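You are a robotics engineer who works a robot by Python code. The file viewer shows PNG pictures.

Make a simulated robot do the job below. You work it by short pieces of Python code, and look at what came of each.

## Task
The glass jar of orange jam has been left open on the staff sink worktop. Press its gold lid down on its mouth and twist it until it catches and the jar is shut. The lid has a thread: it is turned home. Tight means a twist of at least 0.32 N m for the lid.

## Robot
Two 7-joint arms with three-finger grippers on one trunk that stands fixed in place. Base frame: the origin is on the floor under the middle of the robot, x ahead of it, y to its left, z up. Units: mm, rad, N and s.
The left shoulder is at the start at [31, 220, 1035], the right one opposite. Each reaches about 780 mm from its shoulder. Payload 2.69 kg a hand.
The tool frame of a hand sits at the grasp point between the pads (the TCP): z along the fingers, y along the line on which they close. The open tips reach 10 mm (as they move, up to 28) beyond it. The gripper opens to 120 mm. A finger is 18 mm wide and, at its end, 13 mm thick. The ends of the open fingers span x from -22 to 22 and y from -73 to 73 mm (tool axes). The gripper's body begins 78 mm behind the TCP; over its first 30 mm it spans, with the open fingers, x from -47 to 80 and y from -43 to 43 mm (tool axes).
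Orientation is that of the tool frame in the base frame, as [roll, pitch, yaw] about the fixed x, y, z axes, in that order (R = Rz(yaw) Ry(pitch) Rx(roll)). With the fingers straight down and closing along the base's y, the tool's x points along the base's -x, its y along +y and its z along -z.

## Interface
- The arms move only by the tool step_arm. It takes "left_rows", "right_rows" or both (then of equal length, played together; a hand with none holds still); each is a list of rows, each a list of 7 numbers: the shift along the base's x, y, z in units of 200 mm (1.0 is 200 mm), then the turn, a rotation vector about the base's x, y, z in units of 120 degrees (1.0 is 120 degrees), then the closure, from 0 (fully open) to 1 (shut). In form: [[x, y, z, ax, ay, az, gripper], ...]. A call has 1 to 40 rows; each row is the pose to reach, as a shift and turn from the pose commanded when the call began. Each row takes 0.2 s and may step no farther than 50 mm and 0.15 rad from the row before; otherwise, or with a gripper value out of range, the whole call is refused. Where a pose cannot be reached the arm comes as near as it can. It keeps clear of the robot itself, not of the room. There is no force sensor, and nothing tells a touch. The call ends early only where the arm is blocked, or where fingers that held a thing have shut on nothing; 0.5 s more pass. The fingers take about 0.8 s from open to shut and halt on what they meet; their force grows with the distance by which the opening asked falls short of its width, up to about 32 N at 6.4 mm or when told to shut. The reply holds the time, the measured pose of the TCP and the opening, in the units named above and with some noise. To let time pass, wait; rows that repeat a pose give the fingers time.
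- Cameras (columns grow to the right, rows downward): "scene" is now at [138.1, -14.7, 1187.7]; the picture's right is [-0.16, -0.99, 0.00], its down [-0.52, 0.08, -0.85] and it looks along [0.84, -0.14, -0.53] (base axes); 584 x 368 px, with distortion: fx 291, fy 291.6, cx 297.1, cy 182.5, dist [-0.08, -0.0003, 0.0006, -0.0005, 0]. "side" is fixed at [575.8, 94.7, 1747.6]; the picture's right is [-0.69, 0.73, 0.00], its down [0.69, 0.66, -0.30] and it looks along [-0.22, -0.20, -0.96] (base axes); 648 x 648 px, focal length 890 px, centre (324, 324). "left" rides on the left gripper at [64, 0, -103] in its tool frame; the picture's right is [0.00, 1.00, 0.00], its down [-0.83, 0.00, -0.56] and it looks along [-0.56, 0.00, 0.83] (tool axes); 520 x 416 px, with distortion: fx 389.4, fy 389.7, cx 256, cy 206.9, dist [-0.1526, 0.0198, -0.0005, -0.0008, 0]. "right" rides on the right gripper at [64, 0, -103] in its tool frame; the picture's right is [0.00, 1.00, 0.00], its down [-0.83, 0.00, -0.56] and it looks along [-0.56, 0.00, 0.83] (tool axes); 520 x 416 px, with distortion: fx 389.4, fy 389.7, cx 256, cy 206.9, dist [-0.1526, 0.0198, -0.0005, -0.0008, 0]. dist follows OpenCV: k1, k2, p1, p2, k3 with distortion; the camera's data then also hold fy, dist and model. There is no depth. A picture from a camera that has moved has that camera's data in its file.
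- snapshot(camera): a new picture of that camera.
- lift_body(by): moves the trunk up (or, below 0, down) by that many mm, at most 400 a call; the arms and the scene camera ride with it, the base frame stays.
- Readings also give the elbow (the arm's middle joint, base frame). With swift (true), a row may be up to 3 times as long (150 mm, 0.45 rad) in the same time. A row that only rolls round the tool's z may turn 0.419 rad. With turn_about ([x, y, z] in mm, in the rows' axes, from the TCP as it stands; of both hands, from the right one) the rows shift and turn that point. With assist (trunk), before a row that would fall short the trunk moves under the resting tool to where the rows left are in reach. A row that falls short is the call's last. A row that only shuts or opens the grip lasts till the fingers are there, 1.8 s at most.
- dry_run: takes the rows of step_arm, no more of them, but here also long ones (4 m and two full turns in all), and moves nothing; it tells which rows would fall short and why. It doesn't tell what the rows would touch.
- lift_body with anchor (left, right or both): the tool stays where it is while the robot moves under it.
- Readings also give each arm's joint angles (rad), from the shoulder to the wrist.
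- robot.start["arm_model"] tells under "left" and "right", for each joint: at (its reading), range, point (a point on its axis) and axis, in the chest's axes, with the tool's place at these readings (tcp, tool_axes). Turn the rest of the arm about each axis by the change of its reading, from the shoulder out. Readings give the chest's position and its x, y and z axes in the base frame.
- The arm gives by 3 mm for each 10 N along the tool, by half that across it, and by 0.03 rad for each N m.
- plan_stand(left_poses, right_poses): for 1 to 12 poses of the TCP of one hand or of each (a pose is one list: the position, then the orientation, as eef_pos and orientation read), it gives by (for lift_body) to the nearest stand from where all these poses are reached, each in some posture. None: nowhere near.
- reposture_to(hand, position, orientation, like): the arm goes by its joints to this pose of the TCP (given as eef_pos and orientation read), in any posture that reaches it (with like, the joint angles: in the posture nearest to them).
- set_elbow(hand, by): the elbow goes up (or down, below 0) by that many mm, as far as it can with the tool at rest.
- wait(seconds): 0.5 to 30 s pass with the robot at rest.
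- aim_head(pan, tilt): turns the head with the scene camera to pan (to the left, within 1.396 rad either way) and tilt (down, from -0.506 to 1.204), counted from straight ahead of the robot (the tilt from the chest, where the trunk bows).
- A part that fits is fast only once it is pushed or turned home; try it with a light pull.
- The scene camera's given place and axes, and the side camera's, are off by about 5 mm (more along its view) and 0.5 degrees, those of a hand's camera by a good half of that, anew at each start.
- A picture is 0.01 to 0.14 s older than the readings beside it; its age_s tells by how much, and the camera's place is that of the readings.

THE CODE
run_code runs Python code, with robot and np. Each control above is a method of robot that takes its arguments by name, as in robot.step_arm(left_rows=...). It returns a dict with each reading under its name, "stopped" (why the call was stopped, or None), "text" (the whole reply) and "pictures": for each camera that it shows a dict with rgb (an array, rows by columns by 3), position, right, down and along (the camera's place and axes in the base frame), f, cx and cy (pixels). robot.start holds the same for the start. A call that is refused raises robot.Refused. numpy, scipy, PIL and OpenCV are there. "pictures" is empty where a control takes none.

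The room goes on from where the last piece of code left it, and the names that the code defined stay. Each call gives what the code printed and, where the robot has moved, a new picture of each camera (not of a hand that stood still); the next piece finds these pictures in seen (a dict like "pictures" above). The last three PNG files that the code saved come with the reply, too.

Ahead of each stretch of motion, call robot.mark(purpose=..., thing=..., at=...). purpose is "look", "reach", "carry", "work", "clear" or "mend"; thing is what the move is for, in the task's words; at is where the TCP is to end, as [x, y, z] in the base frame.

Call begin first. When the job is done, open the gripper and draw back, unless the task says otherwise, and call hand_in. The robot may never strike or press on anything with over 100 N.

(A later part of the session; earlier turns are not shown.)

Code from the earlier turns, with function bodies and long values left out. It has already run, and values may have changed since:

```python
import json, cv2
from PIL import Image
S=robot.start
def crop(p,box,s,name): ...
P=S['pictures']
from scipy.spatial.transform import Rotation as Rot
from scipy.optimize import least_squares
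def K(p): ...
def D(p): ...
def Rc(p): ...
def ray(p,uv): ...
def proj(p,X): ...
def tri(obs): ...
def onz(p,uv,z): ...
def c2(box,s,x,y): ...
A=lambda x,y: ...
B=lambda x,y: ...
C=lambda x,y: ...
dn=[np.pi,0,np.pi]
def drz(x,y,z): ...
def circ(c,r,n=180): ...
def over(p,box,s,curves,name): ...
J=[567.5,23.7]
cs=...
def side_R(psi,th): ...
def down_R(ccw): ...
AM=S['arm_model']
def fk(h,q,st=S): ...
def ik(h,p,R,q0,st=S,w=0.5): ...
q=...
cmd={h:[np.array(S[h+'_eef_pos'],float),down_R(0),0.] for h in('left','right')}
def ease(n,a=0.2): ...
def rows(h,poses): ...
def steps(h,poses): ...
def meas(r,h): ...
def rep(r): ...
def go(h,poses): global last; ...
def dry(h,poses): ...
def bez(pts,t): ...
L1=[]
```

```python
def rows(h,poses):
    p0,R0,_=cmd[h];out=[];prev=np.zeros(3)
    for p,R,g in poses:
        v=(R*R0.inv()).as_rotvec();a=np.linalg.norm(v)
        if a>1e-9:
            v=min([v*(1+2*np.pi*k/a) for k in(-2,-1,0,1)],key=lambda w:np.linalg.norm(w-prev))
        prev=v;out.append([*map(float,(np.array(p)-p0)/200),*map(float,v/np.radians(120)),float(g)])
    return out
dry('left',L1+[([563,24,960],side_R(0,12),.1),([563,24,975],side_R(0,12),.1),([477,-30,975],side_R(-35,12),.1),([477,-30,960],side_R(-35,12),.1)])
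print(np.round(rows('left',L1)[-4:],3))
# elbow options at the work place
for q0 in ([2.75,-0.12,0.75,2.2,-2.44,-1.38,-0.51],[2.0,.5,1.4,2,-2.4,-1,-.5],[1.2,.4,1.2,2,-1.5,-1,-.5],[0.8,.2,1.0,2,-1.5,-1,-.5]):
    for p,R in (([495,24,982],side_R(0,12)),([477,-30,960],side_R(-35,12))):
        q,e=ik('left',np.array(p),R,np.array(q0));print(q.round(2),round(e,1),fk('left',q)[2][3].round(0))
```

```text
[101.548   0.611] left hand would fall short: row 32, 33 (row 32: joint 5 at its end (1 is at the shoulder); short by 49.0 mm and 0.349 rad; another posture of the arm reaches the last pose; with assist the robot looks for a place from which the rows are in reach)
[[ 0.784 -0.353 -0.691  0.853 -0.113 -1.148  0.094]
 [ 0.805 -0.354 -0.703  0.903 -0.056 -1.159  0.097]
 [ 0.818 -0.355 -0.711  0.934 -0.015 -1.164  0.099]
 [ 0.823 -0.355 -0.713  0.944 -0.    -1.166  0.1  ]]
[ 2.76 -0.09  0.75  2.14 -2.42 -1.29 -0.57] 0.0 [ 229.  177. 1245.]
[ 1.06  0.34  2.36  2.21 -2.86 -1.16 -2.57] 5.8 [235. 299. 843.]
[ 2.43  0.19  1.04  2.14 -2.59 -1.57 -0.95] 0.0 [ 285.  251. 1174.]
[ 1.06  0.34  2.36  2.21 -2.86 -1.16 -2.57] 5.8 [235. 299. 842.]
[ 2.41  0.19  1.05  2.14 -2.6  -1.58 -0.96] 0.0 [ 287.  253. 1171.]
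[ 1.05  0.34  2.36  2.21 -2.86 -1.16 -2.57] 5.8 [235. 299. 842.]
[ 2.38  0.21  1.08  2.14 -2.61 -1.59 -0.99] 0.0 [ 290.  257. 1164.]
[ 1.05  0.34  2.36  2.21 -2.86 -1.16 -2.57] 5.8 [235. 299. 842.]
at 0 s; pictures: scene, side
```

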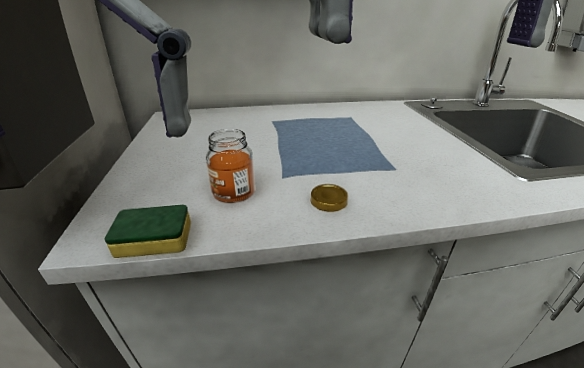

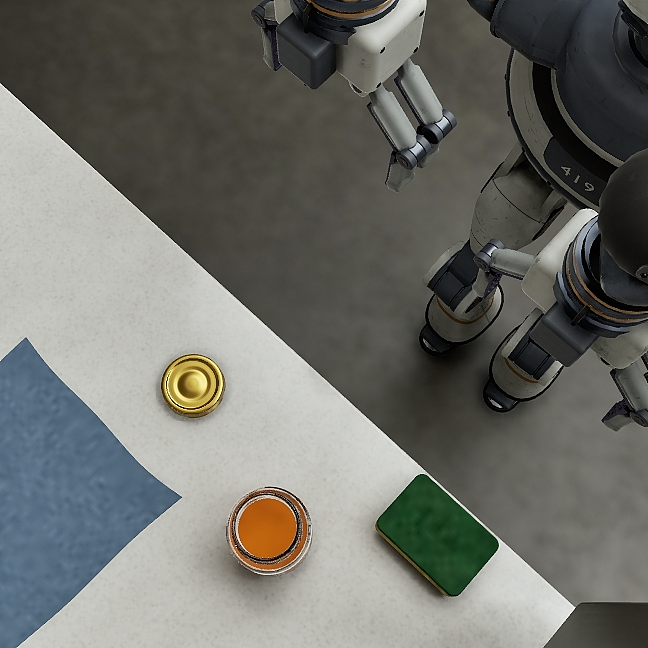

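```python
def ik_el(h,p,R,ez,q0,st=S):
    lo,hi=np.array(AM[h]['range']).T;q0=np.clip(q0,lo+1e-4,hi-1e-4)
    def f(q):
        a,b,pts=fk(h,q,st);return np.r_[a-p,200*(b*R.inv()).as_rotvec(),0.05*(pts[3][2]-ez)]
    s=least_squares(f,q0,bounds=(lo,hi));return s.x,np.linalg.norm(s.fun[:6])
qs=np.array(S['left_joint angles'])
for ez in (1150,1080,1000,920):
    q=np.array([2.4,.2,1.05,2.14,.55,1.58,2.18])
    print('elbow z',ez)
    sol=[]
    for p,R in (([480,30,1005],side_R(-3,12)),([563,24,960],side_R(0,12)),([477,-30,960],side_R(-35,12))):
        q,e=ik_el('left',np.array(p),R,ez,q);sol.append(q);print('  ',q.round(2),round(e,1),fk('left',q)[2][3].round(0))
    for t in np.linspace(0,1,11):
        a,b,pts=fk('left',qs*(1-t)+sol[0]*t);print('     ',round(t,1),a.round(0),b.as_matrix()[:,2].round(2),'wrist',pts[5].round(0),'elbow',pts[3].round(0))
```

```text
elbow z 1150
   [2.33 0.34 1.22 2.24 0.49 1.63 2.  ] 0.0 [ 289.  292. 1150.]
   [2.34 0.17 0.96 1.89 0.46 1.37 2.15] 0.0 [ 297.  247. 1150.]
   [2.37 0.43 0.94 2.22 0.   0.97 2.14] 0.0 [ 279.  321. 1150.]
      0.0 [ 328.   96. 1125.] [ 0. -0. -1.] wrist [ 328.   96. 1345.] elbow [ 171.  305. 1277.]
      0.1 [ 336.   21. 1100.] [-0.01 -0.29 -0.96] wrist [ 337.   84. 1311.] elbow [ 186.  304. 1268.]
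      0.2 [ 338.  -47. 1092.] [-0.02 -0.55 -0.84] wrist [ 342.   73. 1277.] elbow [ 201.  303. 1258.]
      0.3 [ 344. -102. 1098.] [ 0.   -0.75 -0.66] wrist [ 344.   64. 1243.] elbow [ 214.  301. 1247.]
      0.4 [ 359. -140. 1110.] [ 0.08 -0.89 -0.45] wrist [ 341.   56. 1210.] elbow [ 228.  300. 1235.]
      0.5 [ 386. -157. 1119.] [ 0.23 -0.94 -0.27] wrist [ 335.   50. 1178.] elbow [ 240.  298. 1223.]
      0.6 [ 419. -153. 1118.] [ 0.42 -0.9  -0.14] wrist [ 326.   45. 1148.] elbow [ 252.  297. 1210.]
      0.7 [ 453. -129. 1102.] [ 0.63 -0.77 -0.08] wrist [ 314.   42. 1120.] elbow [ 262.  296. 1196.]
      0.8 [ 478.  -88. 1074.] [ 0.81 -0.58 -0.09] wrist [ 300.   40. 1094.] elbow [ 272.  294. 1181.]
      0.9 [ 488.  -33. 1038.] [ 0.93 -0.33 -0.15] wrist [ 283.   40. 1071.] elbow [ 281.  293. 1166.]
      1.0 [ 480.   30. 1005.] [ 0.98 -0.05 -0.21] wrist [ 265.   41. 1051.] elbow [ 289.  292. 1150.]
elbow z 1080
   [2.05 0.4  1.48 2.24 0.34 1.74 1.73] 0.0 [ 305.  307. 1080.]
   [2.07 0.3  1.27 1.89 0.29 1.49 1.85] 0.0 [ 312.  282. 1080.]
   [2.09 0.56 1.24 2.22 0.08 0.98 1.77] 0.0 [ 287.  353. 1080.]
      0.0 [ 328.   96. 1125.] [ 0. -0. -1.] wrist [ 328.   96. 1345.] elbow [ 171.  305. 1277.]
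      0.1 [ 337.   16. 1098.] [-0.01 -0.3  -0.95] wrist [ 340.   84. 1308.] elbow [ 192.  305. 1263.]
      0.2 [ 339.  -56. 1092.] [-0.03 -0.58 -0.81] wrist [ 347.   73. 1271.] elbow [ 211.  305. 1248.]
      0.3 [ 344. -113. 1102.] [-0.02 -0.8  -0.6 ] wrist [ 348.   63. 1235.] elbow [ 229.  306. 1231.]
      0.4 [ 358. -150. 1120.] [ 0.06 -0.93 -0.36] wrist [ 346.   55. 1200.] elbow [ 246.  306. 1213.]
      0.5 [ 384. -165. 1136.] [ 0.2  -0.97 -0.15] wrist [ 339.   48. 1168.] elbow [ 260.  306. 1193.]
      0.6 [ 419. -158. 1139.] [ 0.41 -0.91  0.  ] wrist [ 329.   44. 1139.] elbow [ 273.  306. 1172.]
      0.7 [ 454. -131. 1124.] [ 0.63 -0.78  0.06] wrist [ 316.   40. 1112.] elbow [ 284.  306. 1150.]
      0.8 [ 481.  -88. 1093.] [ 0.82 -0.58  0.02] wrist [ 300.   39. 1088.] elbow [ 294.  306. 1128.]
      0.9 [ 491.  -33. 1050.] [ 0.94 -0.33 -0.08] wrist [ 283.   39. 1068.] elbow [ 301.  307. 1104.]
      1.0 [ 480.   30. 1005.] [ 0.98 -0.05 -0.21] wrist [ 265.   41. 1051.] elbow [ 305.  307. 1080.]
elbow z 1000
   [1.73 0.38 1.76 2.24 0.15 1.82 1.42] 0.0 [ 308.  303. 1000.]
   [1.75 0.34 1.61 1.89 0.09 1.55 1.53] 0.0 [ 311.  292. 1000.]
   [1.74 0.61 1.61 2.22 0.15 1.02 1.4 ] 0.0 [ 283.  363. 1000.]
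      0.0 [ 328.   96. 1125.] [ 0. -0. -1.] wrist [ 328.   96. 1345.] elbow [ 171.  305. 1277.]
      0.1 [ 338.   11. 1094.] [-0.02 -0.31 -0.95] wrist [ 342.   80. 1303.] elbow [ 199.  305. 1259.]
      0.2 [ 337.  -67. 1087.] [-0.06 -0.6  -0.79] wrist [ 350.   66. 1262.] elbow [ 224.  304. 1238.]
      0.3 [ 337. -128. 1101.] [-0.06 -0.83 -0.56] wrist [ 351.   55. 1224.] elbow [ 246.  304. 1214.]
      0.4 [ 347. -166. 1126.] [ 0.   -0.96 -0.28] wrist [ 347.   46. 1188.] elbow [ 265.  303. 1187.]
      0.5 [ 372. -179. 1149.] [ 0.15 -0.99 -0.03] wrist [ 339.   39. 1156.] elbow [ 281.  303. 1159.]
      0.6 [ 407. -168. 1159.] [ 0.36 -0.92  0.14] wrist [ 327.   35. 1128.] elbow [ 294.  303. 1129.]
      0.7 [ 446. -137. 1148.] [ 0.6  -0.77  0.2 ] wrist [ 313.   33. 1103.] elbow [ 303.  303. 1098.]
      0.8 [ 477.  -91. 1114.] [ 0.81 -0.56  0.14] wrist [ 298.   33. 1082.] elbow [ 309.  303. 1065.]
      0.9 [ 490.  -33. 1063.] [ 0.95 -0.32 -0.01] wrist [ 281.   36. 1065.] elbow [ 310.  303. 1033.]
      1.0 [ 480.   30. 1005.] [ 0.98 -0.05 -0.21] wrist [ 265.   41. 1051.] elbow [ 308.  303. 1000.]
elbow z 920
   [ 1.42  0.28  2.05  2.24 -0.08  1.83  1.08] 0.0 [293. 276. 920.]
   [ 1.43  0.27  1.96  1.89 -0.12  1.54  1.2 ] 0.0 [293. 275. 920.]
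   [1.39 0.54 1.98 2.22 0.2  1.08 1.03] 0.0 [267. 348. 920.]
      0.0 [ 328.   96. 1125.] [ 0. -0. -1.] wrist [ 328.   96. 1345.] elbow [ 171.  305. 1277.]
      0.1 [ 338.    5. 1088.] [-0.03 -0.31 -0.95] wrist [ 344.   73. 1298.] elbow [ 205.  302. 1255.]
      0.2 [ 332.  -79. 1078.] [-0.09 -0.61 -0.79] wrist [ 351.   54. 1252.] elbow [ 236.  298. 1227.]
      0.3 [ 323. -145. 1093.] [-0.12 -0.84 -0.53] wrist [ 350.   39. 1211.] elbow [ 262.  295. 1196.]
      0.4 [ 325. -186. 1124.] [-0.08 -0.97 -0.23] wrist [ 343.   28. 1174.] elbow [ 284.  291. 1161.]
      0.5 [ 344. -199. 1158.] [ 0.06 -1.    0.07] wrist [ 332.   21. 1143.] elbow [ 300.  288. 1123.]
      0.6 [ 380. -185. 1178.] [ 0.28 -0.92  0.28] wrist [ 319.   17. 1117.] elbow [ 311.  285. 1083.]
      0.7 [ 425. -149. 1174.] [ 0.55 -0.76  0.36] wrist [ 305.   18. 1095.] elbow [ 315.  283. 1042.]
      0.8 [ 465.  -96. 1140.] [ 0.79 -0.54  0.28] wrist [ 290.   22. 1078.] elbow [ 314.  280. 1001.]
      0.9 [ 487.  -35. 1080.] [ 0.95 -0.3   0.08] wrist [ 277.   30. 1063.] elbow [306. 278. 960.]
      1.0 [ 480.   30. 1005.] [ 0.98 -0.05 -0.21] wrist [ 265.   41. 1051.] elbow [293. 276. 920.]
at 0 s; pictures: none, as the robot has not moved
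```

```python
for W in ([480,-32],[485,-55]):
  for th in (12,18):
    for psi in (-10,-15,-20,-25):
        s=''
        for ez in (1220,1150,1080,1000,920):
            q,e=ik_el('left',np.array(W+[960]),side_R(psi,th),ez,np.array([2.4,.2,1.05,2.14,.55,1.58,2.18]));s+=' %.2f'%(q[4]-np.pi)
        t=robot.dry_run(left_rows=rows('left',L1+[([563,24,960],side_R(0,th),.1),([563,24,975],side_R(0,th),.1),(W+[975],side_R(psi,th),.1),(W+[960],side_R(psi,th),.1)]))['text']
        print(W,th,psi,s,'q4 %.2f'%q[3],t[:140])
```

```text
[480, -32] 12 -10  -2.58 -2.72 -2.87 -3.05 -3.25 q4 2.13 every row is in reach
[480, -32] 12 -15  -2.70 -2.80 -2.91 -3.05 -3.20 q4 2.16 every row is in reach
[480, -32] 12 -20  -2.83 -2.88 -2.95 -3.04 -3.15 q4 2.19 every row is in reach
[480, -32] 12 -25  -2.96 -2.97 -2.99 -3.03 -3.09 q4 2.21 left hand would fall short: row 32, 33 (row 32: joint 5 at its end (1 is at the shoulder); short by 14.0 mm and 0.07 rad; another posture of
[480, -32] 18 -10  -2.49 -2.61 -2.74 -2.92 -3.13 q4 2.11 every row is in reach
[480, -32] 18 -15  -2.60 -2.67 -2.77 -2.90 -3.07 q4 2.15 every row is in reach
[480, -32] 18 -20  -2.71 -2.73 -2.79 -2.89 -3.01 q4 2.17 every row is in reach
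[480, -32] 18 -25  -2.82 -2.79 -2.81 -2.86 -2.94 q4 2.19 every row is in reach
[485, -55] 12 -10  -2.52 -2.69 -2.85 -3.05 -3.26 q4 2.04 every row is in reach
[485, -55] 12 -15  -2.64 -2.77 -2.89 -3.05 -3.22 q4 2.08 every row is in reach
[485, -55] 12 -20  -2.77 -2.85 -2.93 -3.04 -3.17 q4 2.11 every row is in reach
[485, -55] 12 -25  -2.90 -2.93 -2.97 -3.03 -3.11 q4 2.13 left hand would fall short: row 33 (row 33: joint 5 at its end (1 is at the shoulder); short by 15.0 mm and 0.0 rad; another posture of the 
[485, -55] 18 -10  -2.44 -2.58 -2.73 -2.92 -3.15 q4 2.02 every row is in reach
[485, -55] 18 -15  -2.55 -2.64 -2.76 -2.91 -3.10 q4 2.06 every row is in reach
[485, -55] 18 -20  -2.66 -2.70 -2.78 -2.89 -3.03 q4 2.09 every row is in reach
[485, -55] 18 -25  -2.77 -2.76 -2.80 -2.87 -2.97 q4 2.11 every row is in reach
at 0 s; pictures: scene, side
```

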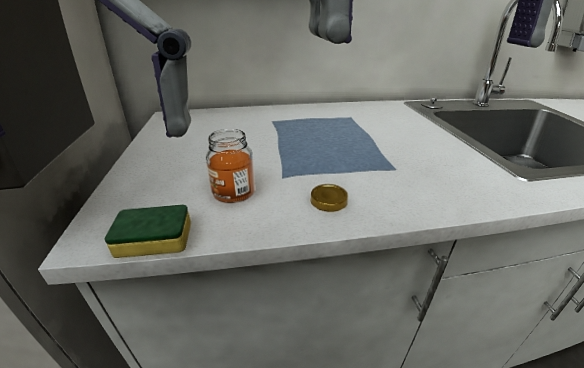

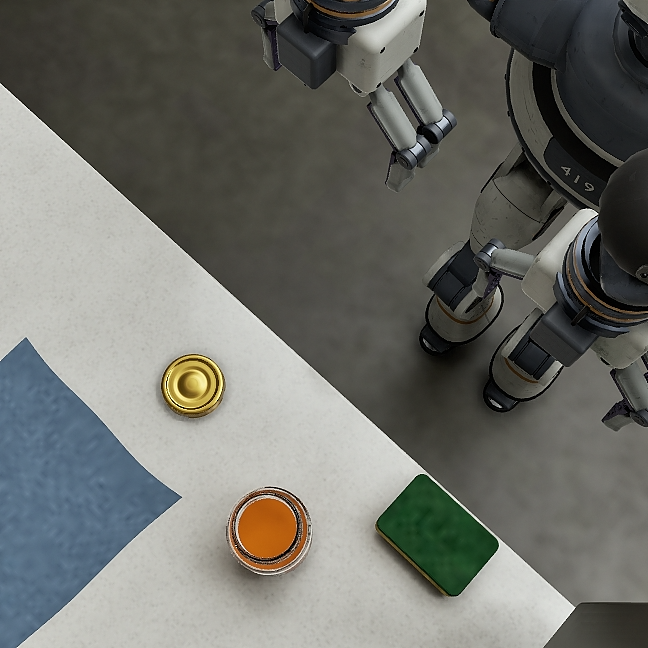

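```python
def boxpts(x,y,z,n=5): return np.array(np.meshgrid(np.linspace(*x,n),np.linspace(*y,n),np.linspace(*z,n))).reshape(3,-1).T
def gpts(op):
    h=op/2
    return np.vstack([boxpts((-25,25),(h,h+20),(-45,22)),boxpts((-12,12),(-h-20,-h),(-45,22)),boxpts((-47,40),(-45,45),(-230,-78),8),boxpts((40,85),(-25,25),(-135,-85))])
def clear(poses,jar=J):
    m=[1e9]*3
    for p,R,g in poses:
        X=R.apply(gpts(120*(1-g)))+p
        db=lambda lo,hi:np.linalg.norm(np.maximum(0,np.maximum(np.array(lo)-X,X-np.array(hi))),axis=1).min()
        dj=np.hypot(np.maximum(0,np.linalg.norm(X[:,:2]-jar,axis=1)-36),np.maximum(0,X[:,2]-1014)).min()
        m=np.minimum(m,[db([432,82,0],[502,185,946]),db([428,-900,0],[1000,275,910]),dj])
    return np.round(m,1)
c=clear(L1);print('sponge,counter,jar',c)
if c.min()>10:
    robot.mark(purpose='reach',thing='glass jar of orange jam',at=[565,24,960])
    r=go('left',L1)
```

```text
sponge,counter,jar [ 0.  28.3 34.3]
at 0 s; pictures: none, as the robot has not moved
```

```python
print([clear([x])[0] for x in L1])
L1=[]
for t in ease(29,0.15):
    p=bez([cmd['left'][0],[390,70,1105],[455,18,1050],[497,23,992]],t)
    R=Rot.from_euler('z',-8*np.sin(np.pi*t),degrees=True)*Rot.from_euler('y',-78*t,degrees=True)*down_R(-180*t+8*np.sin(np.pi*t))
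    L1.append((p,R,0.17*min(1,t*1.6)))
print([clear([x])[0] for x in L1])
c=clear(L1);print('sponge,counter,jar',c,steps('left',L1))
t=robot.dry_run(left_rows=rows('left',L1+[([563,24,960],side_R(0,12),.1),([563,24,975],side_R(0,12),.1),([477,-32,975],side_R(-15,12),.1),([477,-32,960],side_R(-15,12),.1)]))['text'];print(t)
if c.min()>20 and t.startswith('every'):
    robot.mark(purpose='reach',thing='glass jar of orange jam',at=[565,24,960])
    r=go('left',L1)
```

```text
[np.float64(172.3), np.float64(166.9), np.float64(159.9), np.float64(153.4), np.float64(148.5), np.float64(142.2), np.float64(135.2), np.float64(128.9), np.float64(124.5), np.float64(122.0), np.float64(112.7), np.float64(99.6), np.float64(86.2), np.float64(72.7), np.float64(59.4), np.float64(45.5), np.float64(30.9), np.float64(16.3), np.float64(7.3), np.float64(4.0), np.float64(2.2), np.float64(0.0), np.float64(0.0), np.float64(0.0), np.float64(1.5), np.float64(7.8), np.float64(15.7), np.float64(21.1), np.float64(23.1)]
[np.float64(172.8), np.float64(168.8), np.float64(164.0), np.float64(159.9), np.float64(157.6), np.float64(154.2), np.float64(149.7), np.float64(145.3), np.float64(142.5), np.float64(140.0), np.float64(128.9), np.float64(117.4), np.float64(105.9), np.float64(94.0), np.float64(80.6), np.float64(67.3), np.float64(55.5), np.float64(46.5), np.float64(40.7), np.float64(35.3), np.float64(29.7), np.float64(24.9), np.float64(22.0), np.float64(21.3), np.float64(22.6), np.float64(25.0), np.float64(28.7), np.float64(31.7), np.float64(30.1)]
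sponge,counter,jar [21.3 53.  30.8] (np.float64(9.358817069712542), 0.14256870412946082)
every row is in reach
t 6.2 stopped None chest [10.5, 0.6, 1041.1]
  left [497.3  23.9 991.4] dp [ 0.3  0.9 -0.6] dR [-0.003  -0.0017  0.0027] open 98.5 q [2.649, 0.059, 0.876, 2.142, -2.463, -1.405, -0.754] elbow [252.2, 215.2, 1224.1]
  right [ 318.1 -127.7 1177.8] dp [0.  0.1 0. ] dR [ 0.0006  0.001  -0.0006] open 120.0 q [2.96, 0.424, 1.276, 1.351, -0.646, -1.962, 0.967] elbow [168.4, -314.9, 1275.8]
at 6 s; pictures: scene, left, side
```

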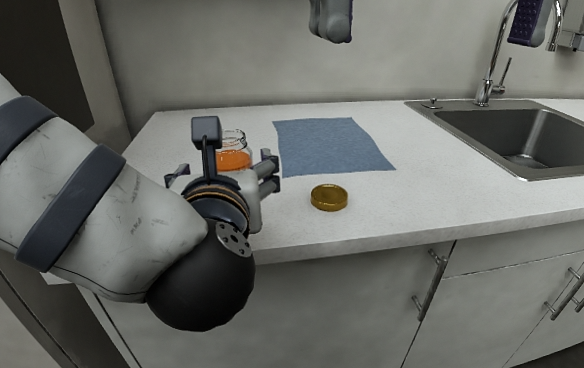

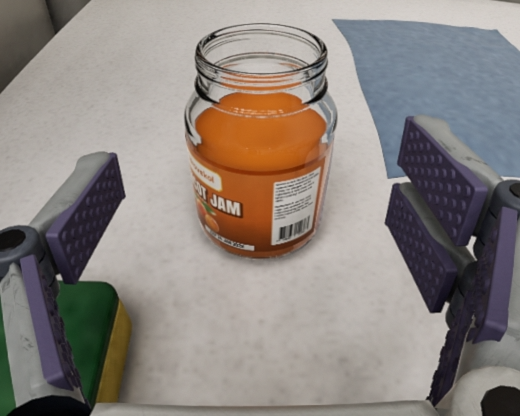

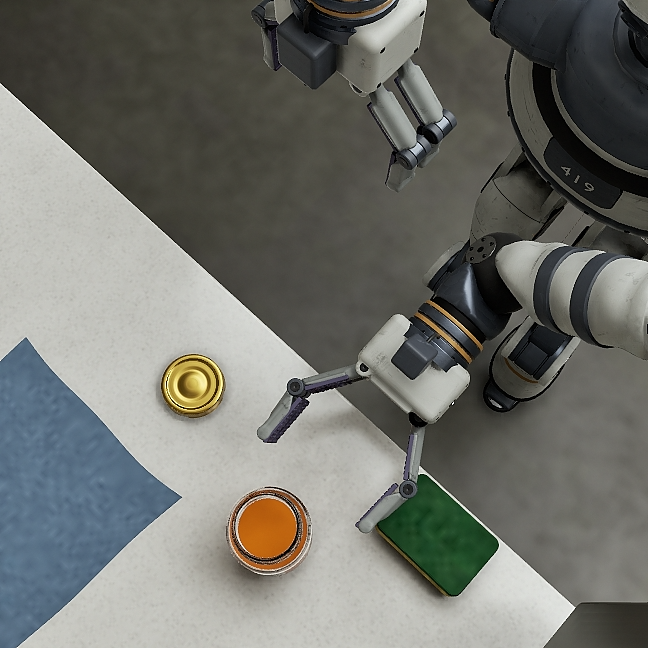

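```python
P1=dict(seen); r1=last
print({k:v for k,v in P1['left'].items() if k!='rgb'})
over(P1['left'],(160,10,360,280),4,cs[:3],'a.png')
crop(P1['left'],(0,100,520,416),3,'b.png')
crop(P1['side'],(210,300,510,600),4,'c.png')
```

```text
{'position': array([ 409.5,   22.8, 1076.1]), 'right': array([ 0.0037, -1.    , -0.001 ]), 'down': array([-0.7152, -0.002 , -0.6989]), 'along': array([ 0.6989,  0.0033, -0.7152]), 'f': 389.4, 'cx': 256.0, 'cy': 206.9, 'fy': 389.7, 'dist': array([-0.1526,  0.0198, -0.0005, -0.0008,  0.    ]), 'model': 'radial', 'age_s': 0.076}
at 6 s; pictures: a.png, b.png, c.png
```

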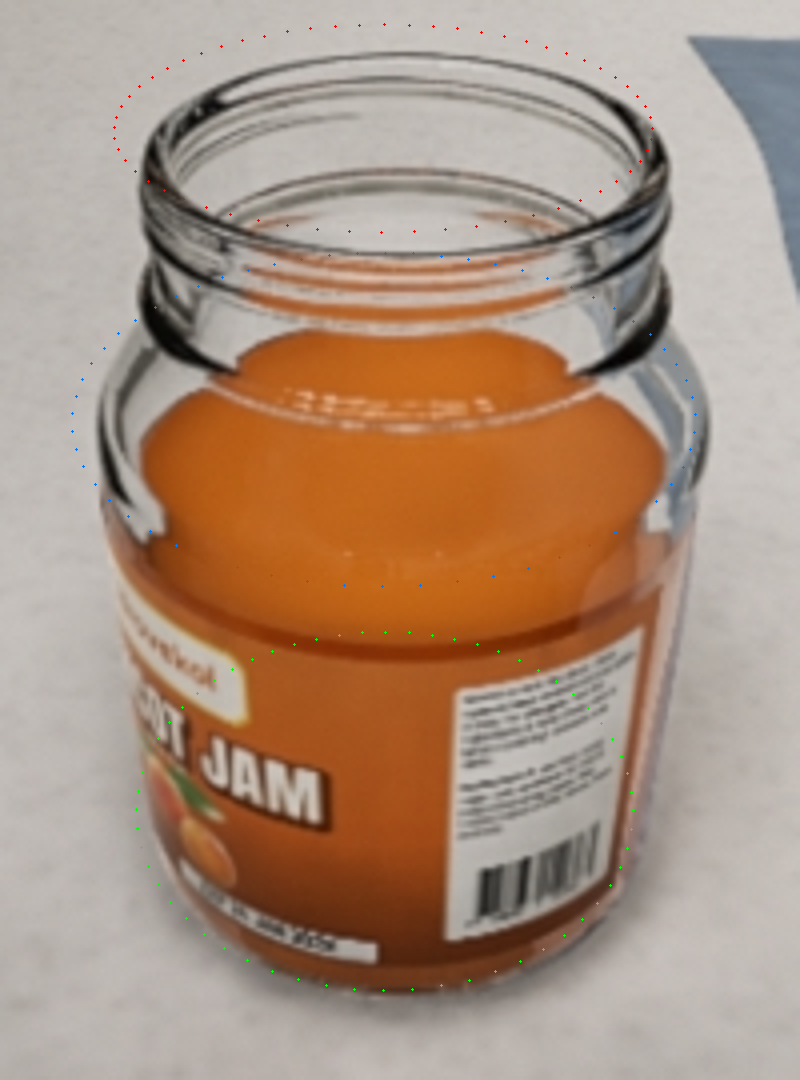

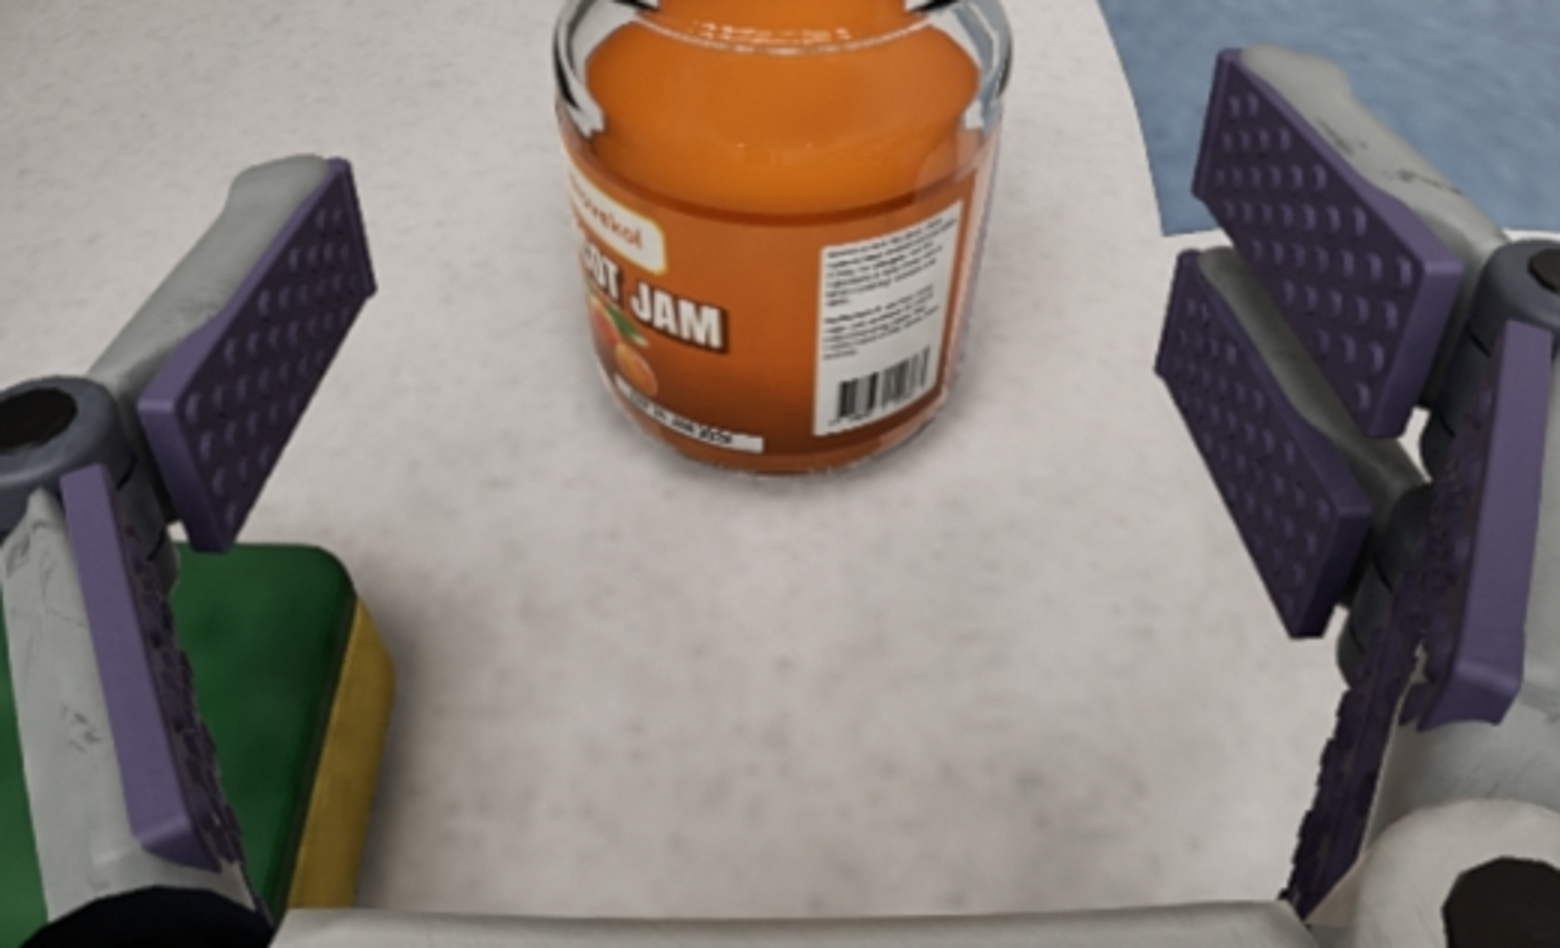

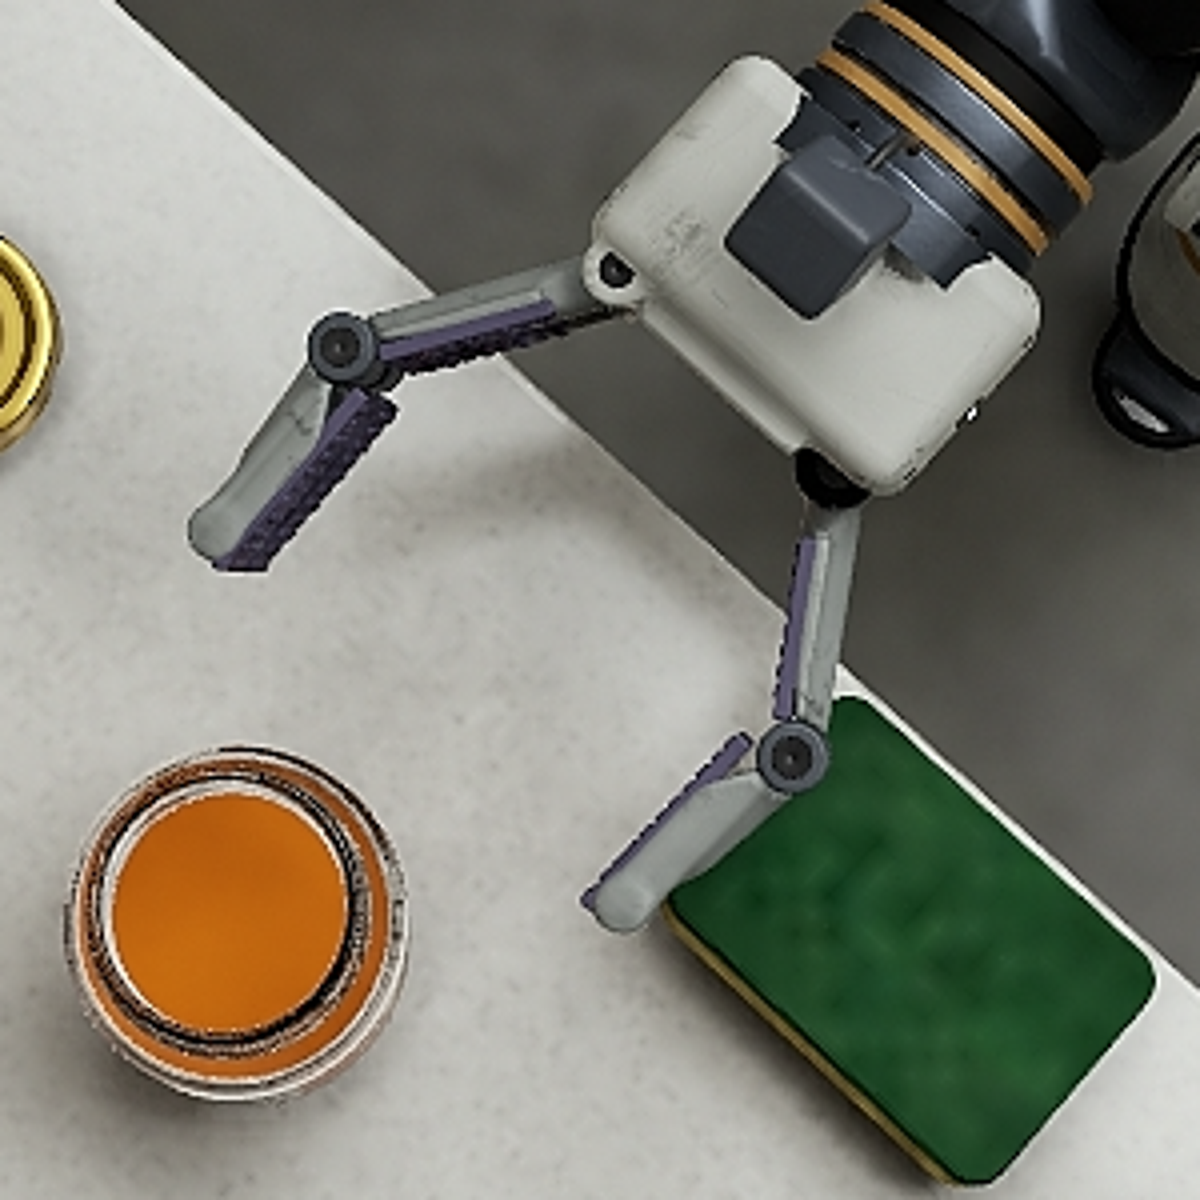

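```python
def totool(r,h,X):
    p,R=meas(r,h);return R.inv().apply(np.array(X)-p)
def hit_tool(p,uv,r,h,ax,val):
    o,d=ray(p,uv);pp,R=meas(r,h);o=R.inv().apply(o-pp);d=R.inv().apply(d);return (o+d*(val-o[ax])/d[ax]).round(1)
SB=lambda x,y:c2((210,300),4,x,y);LB=lambda x,y:c2((0,100),3,x,y);LA=lambda x,y:c2((160,10),4,x,y)
for uv,x in ((SB(338,347),23),(SB(790,760),10),(SB(224,569),22),(SB(584,902),9),(SB(614,269),28)): print('side',hit_tool(P1['side'],uv,r1,'left',0,x))
for uv,x in ((LB(349,161),9),(LB(376,291),-9),(LB(1219,50),22),(LB(1193,192),4),(LB(1178,255),-4),(LB(1156,371),-22)): print('left',hit_tool(P1['left'],uv,r1,'left',0,x))
# bundle adjustment
def corr(p,e):
    q=dict(p);M=Rc(p);q['position']=np.array(p['position'])+M.T@e[:3]
    M2=(M.T@Rot.from_rotvec(e[3:]).as_matrix()).T;q['right'],q['down'],q['along']=M2;return q
OBS=[('cloth','scene',*A(553,410)),('cloth','side',*B(169,669)),('cloth','right',*C(484,452)),('cloth','left',P['left'],(124,295.5)),('cloth','left',P1['left'],LB(1164,237)),
('cloth2','scene',*A(491,68)),('cloth2','right',P['right'],(287,393)),('cloth2','left',P1['left'],LA(687,36)),
('lid','scene',*A(836,503)),('lid','side',*B(210,215)),('lid','right',*C(227,222)),
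('mouth','scene',*A(224,157)),('mouth','side',*B(503,787)),('mouth','right',*C(942,663)),('mouth','left',P['left'],c2((130,235),6,290,703)),('mouth','left',P1['left'],LA(406,143)),
('lab1','left',P1['left'],LA(456,690)),('lab1','left',P['left'],c2((130,235),6,270,337)),('lab1','right',*C(901,403)),('lab1','scene',*A(258,374)),
('lab2','left',P1['left'],LA(445,940)),('lab2','left',P['left'],c2((130,235),6,308,159)),('lab2','right',*C(853,283)),('lab2','scene',*A(277,517))]
cams=['scene','side','left','right'];names=sorted({o[0] for o in OBS})
FO=[('left',P1['left'],uv,x,s) for uv,x,s in ((LB(349,161),9,-1),(LB(376,291),-9,-1),(LB(1219,50),22,1),(LB(1193,192),4,1),(LB(1178,255),-4,1),(LB(1156,371),-22,1))]+[('side',P1['side'],SB(224,569),22,1),('side',P1['side'],SB(584,902),9,-1)]
def res(x):
    E={c:x[6*i:6*i+6] for i,c in enumerate(cams)};X={n:x[28+3*i:31+3*i] for i,n in enumerate(names)};o=[]
    for n,c,p,uv in OBS:o+=list((proj(corr(p,E[c]),X[n])[0]-uv)/(0.5 if c in('scene','side') else 0.8))
    pp,R=meas(r1,'left')
    for c,p,uv,xx,s in FO:o+=list((proj(corr(p,E[c]),pp+R.apply([xx,s*x[24],x[25]]))[0]-uv)/1.0)
    for uv,xx,s in ((SB(338,347),23,1),(SB(790,760),10,-1)):o+=list((proj(corr(P1['side'],E['side']),pp+R.apply([xx,s*x[26],x[27]]))[0]-uv)/0.5)
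    for c in cams:
        k=1 if c in('scene','side') else .6;o+=list(E[c][:3]/(k*np.array([3,3,5])))+list(E[c][3:]/(k*.006))
    return np.array(o)
x0=np.r_[np.zeros(24),49,18,60,-25,np.concatenate([tri([(p,uv) for m,c,p,uv in OBS if m==n])[0] for n in names])]
s=least_squares(res,x0,x_scale='jac');E={c:s.x[6*i:6*i+6] for i,c in enumerate(cams)}
for c in cams:print(c,E[c].round(4))
print(s.x[24:28].round(1),{n:s.x[28+3*i:31+3*i].round(1) for i,n in enumerate(names)},s.fun.round(1))
```

```text
side [ 23.   64.6 -34.1]
side [ 10.  -60.9 -34.1]
side [22.  51.2 16. ]
side [  9.  -49.1  16.3]
side [ 28.   31.8 -84.8]
left [  9.  -46.2  12.5]
left [ -9.  -46.8  13.8]
left [22.  48.4 12.1]
left [ 4.  49.5 14.2]
left [-4.  49.  13.5]
left [-22.   50.   14.9]
scene [ 1.5654e+00 -4.6250e-01  7.3588e+00 -1.5000e-03  8.0000e-04  1.3000e-03]
side [-3.800e-03  9.571e-01  9.308e-01 -2.100e-03  4.000e-04  2.400e-03]
left [-1.3409e+00 -1.6797e+00 -1.1466e+00  2.6000e-03 -1.0000e-04  3.0000e-03]
right [-4.7950e-01 -2.6330e-01 -1.6163e+00 -1.2000e-03 -4.0000e-04 -2.4000e-03]
[ 49.7  18.   62.7 -32.4] {'cloth': array([601.4, -62.6, 910. ]), 'cloth2': array([906.6, -69.6, 909.3]), 'lab1': array([532.4,  17.4, 968.5]), 'lab2': array([532.8,  17.4, 926. ]), 'lid': array([ 520.2, -129.9,  921.7]), 'mouth': array([ 568.5,   22.5, 1012.4])} [-0.2 -0.2 -0.1  0.1 -0.  -0.3 -0.  -0.8  0.1 -0.3 -0.2  0.3  0.3  0.5
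  0.3  0.1 -0.3  0.4  0.1 -0.2 -0.3  0.6 -0.2 -0.1 -0.1 -0.2  0.2  0.5
 -0.4  0.6 -0.2  0.5 -0.3 -0.5 -0.2 -0.2  0.  -0.7  0.5  0.3 -0.1  0.1
  0.5  0.  -0.3 -0.5  0.4 -0.7 -0.2 -0.2  0.2  0.   0.4  0.2 -0.3  0.7
  0.7 -0.9 -0.4  0.2 -0.4  0.3 -0.8 -0.8  0.2  0.5  0.5  0.1  0.5 -0.2
  1.5 -0.2  0.1  0.2 -0.   0.3  0.2 -0.3  0.1  0.4 -0.7 -0.9 -0.4  0.7
 -0.   0.8 -0.3 -0.1 -0.5 -0.3 -0.1 -0.7]
at 6 s; pictures: none, as the robot has not moved
```

```python
J=[568.5,22.5];GL=np.array([564.5,22.,956.5]);RL=side_R(0,12)
L2=[(bez([cmd['left'][0],[528,22,962],GL],t),RL,0.17) for t in ease(8,0.3)]
print(clear(L2,J))
L2+=[(GL,RL,0.36),(GL,RL,1.0)]
robot.mark(purpose='reach',thing='glass jar of orange jam',at=list(GL))
r=go('left',L2)
```

```text
[11.3 16.7 13.3]
t 10.3 stopped None chest [10.2, 0.6, 1041.7]
  left [564.4  21.4 956.5] dp [-0.1 -0.6  0. ] dR [-0.0039  0.0003  0.0058] open 70.3 q [2.492, 0.019, 0.77, 1.881, -2.583, -1.265, -0.773] elbow [279.8, 205.1, 1182.1]
  right [ 318.1 -127.8 1177.8] dp [0. 0. 0.] dR [ 0.0006  0.001  -0.0006] open 120.0 q [2.958, 0.426, 1.274, 1.353, -0.646, -1.96, 0.965] elbow [169.7, -315.0, 1273.1]
at 10 s; pictures: scene, left, side
```

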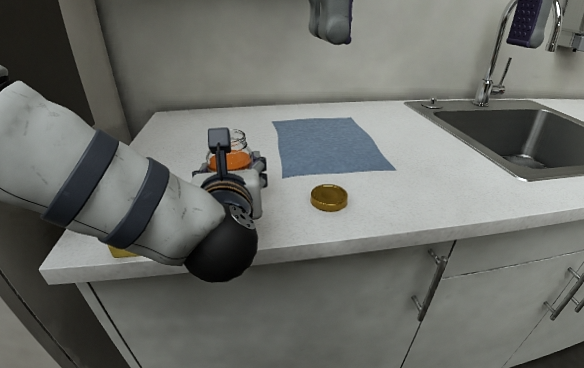

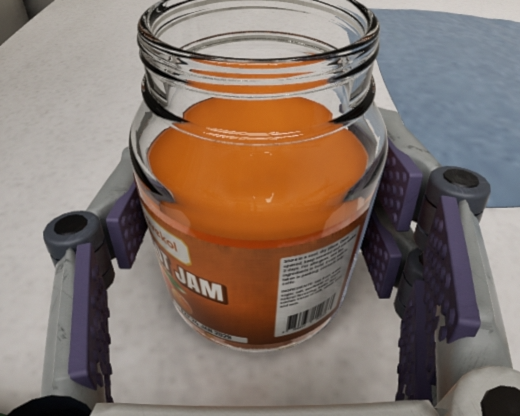

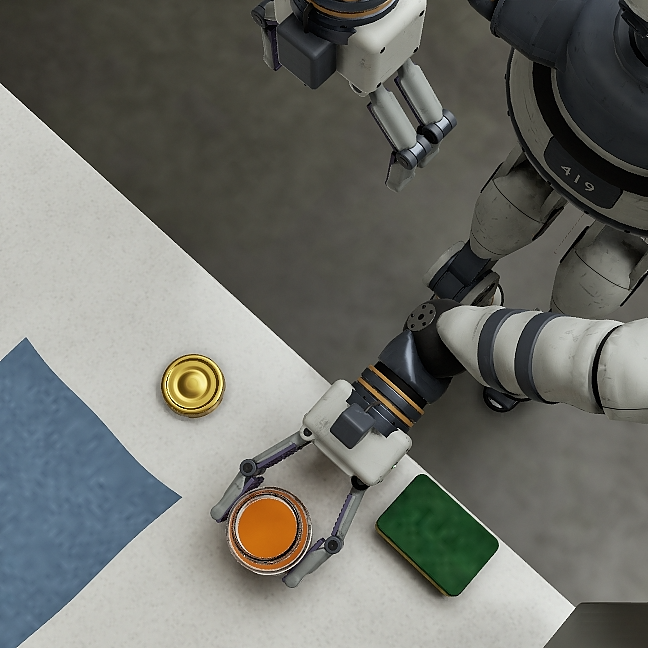

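```python
P2=dict(seen);r2=last
WL=np.array([477.,-30.,956.2])
L3=[(bez([GL,GL+[-5,-6,20],WL+[8,0,20],WL],t),side_R(-15*(3*t*t-2*t**3),12),1.0) for t in ease(13,0.3)]
t=robot.dry_run(left_rows=rows('left',L3))['text'];print(t,clear([(p,R,0.41) for p,R,g in L3]))
if t.startswith('every'):
    robot.mark(purpose='carry',thing='glass jar of orange jam',at=list(WL))
    r=go('left',L3)
```

```text
every row is in reach [15.4 17.2  0. ]
t 13.1 stopped None chest [10.5, 0.5, 1041.4]
  left [475.4 -29.7 956.9] dp [-1.6  0.3  0.7] dR [0.0049 0.0032 0.001 ] open 70.3 q [2.564, 0.021, 0.85, 2.187, -2.717, -1.339, -0.707] elbow [268.3, 209.2, 1205.1]
  right [ 318.4 -127.9 1177.8] dp [ 0.3 -0.1  0. ] dR [ 0.0006  0.001  -0.0006] open 120.0 q [2.96, 0.424, 1.274, 1.351, -0.646, -1.962, 0.965] elbow [169.7, -315.0, 1273.1]
at 13 s; pictures: scene, left, side
```

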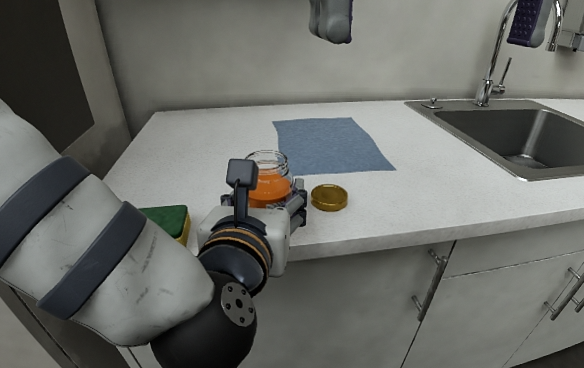

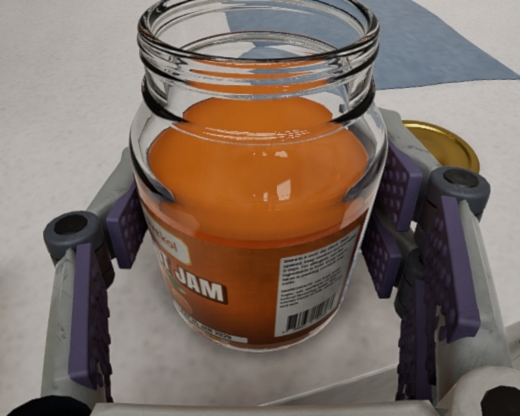

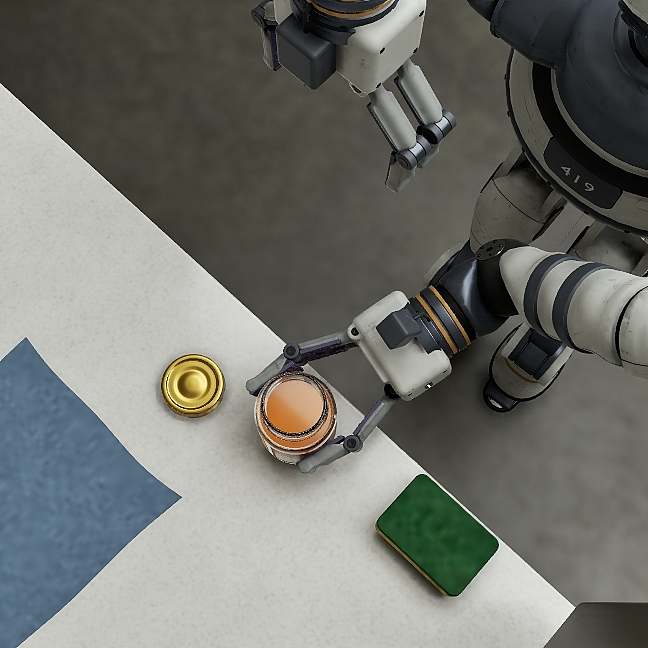

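```python
P3=dict(seen);r3=last
def cam(Pk,c): return corr(Pk[c],E[c])
mt=totool(r2,'left',[568.5,22.5,1012.4]);p,R=meas(r3,'left');M=p+R.apply(mt);print(mt,M)
cs=[circ(M,27,90),circ(M-[0,0,33],35.5,90)]
over(cam(P3,'side'),(240,350,360,480),8,cs,'a.png');over(cam(P3,'scene'),(225,135,315,215),10,cs,'b.png');over(cam(P3,'left'),(110,0,410,200),4,cs,'c.png')
def gpts(op):
    h=op/2;zk=-84+np.sqrt(60.5**2-(h+13-30)**2);o=[]
    for s,w in((1,24),(-1,11)):
        o+=[boxpts((-w,w),(s*h,s*(h+14)),(zk,zk+51)),boxpts((-w,w),(s*h,s*(h+21)),(zk-8,zk+15))]
        for t in np.linspace(0,1,6):
            y=30+t*(h+13-30);z=-84+t*(zk+84);o.append(boxpts((-w,w),(s*(y-7),s*(y+7)),(z-5,z+5),3))
    return np.vstack(o+[boxpts((-47,32),(-44,44),(-135,-78),8),boxpts((-42,42),(-42,42),(-260,-135),6),boxpts((40,84),(-14,14),(-135,-90))])
from scipy.spatial import cKDTree
def clearR(poses):
    p,R=meas(last,'left');T=cKDTree(R.apply(gpts(71))+p);out=[]
    for p,R,g in poses:
        X=R.apply(gpts(max(59,120*(1-g))))+p
        rr=np.linalg.norm(X[:,:2]-M[:2],axis=1)
        dj=min(np.hypot(np.maximum(0,rr-36),np.maximum(0,X[:,2]-990)).min(),np.hypot(np.maximum(0,rr-28),np.maximum(0,X[:,2]-1013)).min())
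        out.append([T.query(X)[0].min(),dj,X[:,2].min()-909])
    return np.round(out,1)
LID=np.array([520.2,-129.9])
R1=[(bez([cmd['right'][0],[410,-145,1140],[515,-135,1060],[520,-130,975]],t),down_R(128*min(1,t*1.04)),0.30*min(1,1.5*t)) for t in ease(21,0.2)]
print(clearR(R1+[([520,-130,937],down_R(128),.3)]).min(0));dry('right',R1)
dry('right',R1+[([520,-130,937],down_R(128),.3),([510,-115,1048],down_R(160),.3),([480,-30,1050],down_R(205),.3),([480,-30,1030],down_R(205),.3)]+[([480,-30,1028],down_R(205-a),.3) for a in(80,160,240,320)])
```

```text
[55.53342089 -0.85969328 -7.62430924] [ 479.74826824  -30.19898744 1012.78983427]
[40.6 28.5  5.9]
[17.976  0.129] every row is in reach
[112.454   1.396] every row is in reach
at 13 s; pictures: scene, side, a.png, b.png, c.png
```

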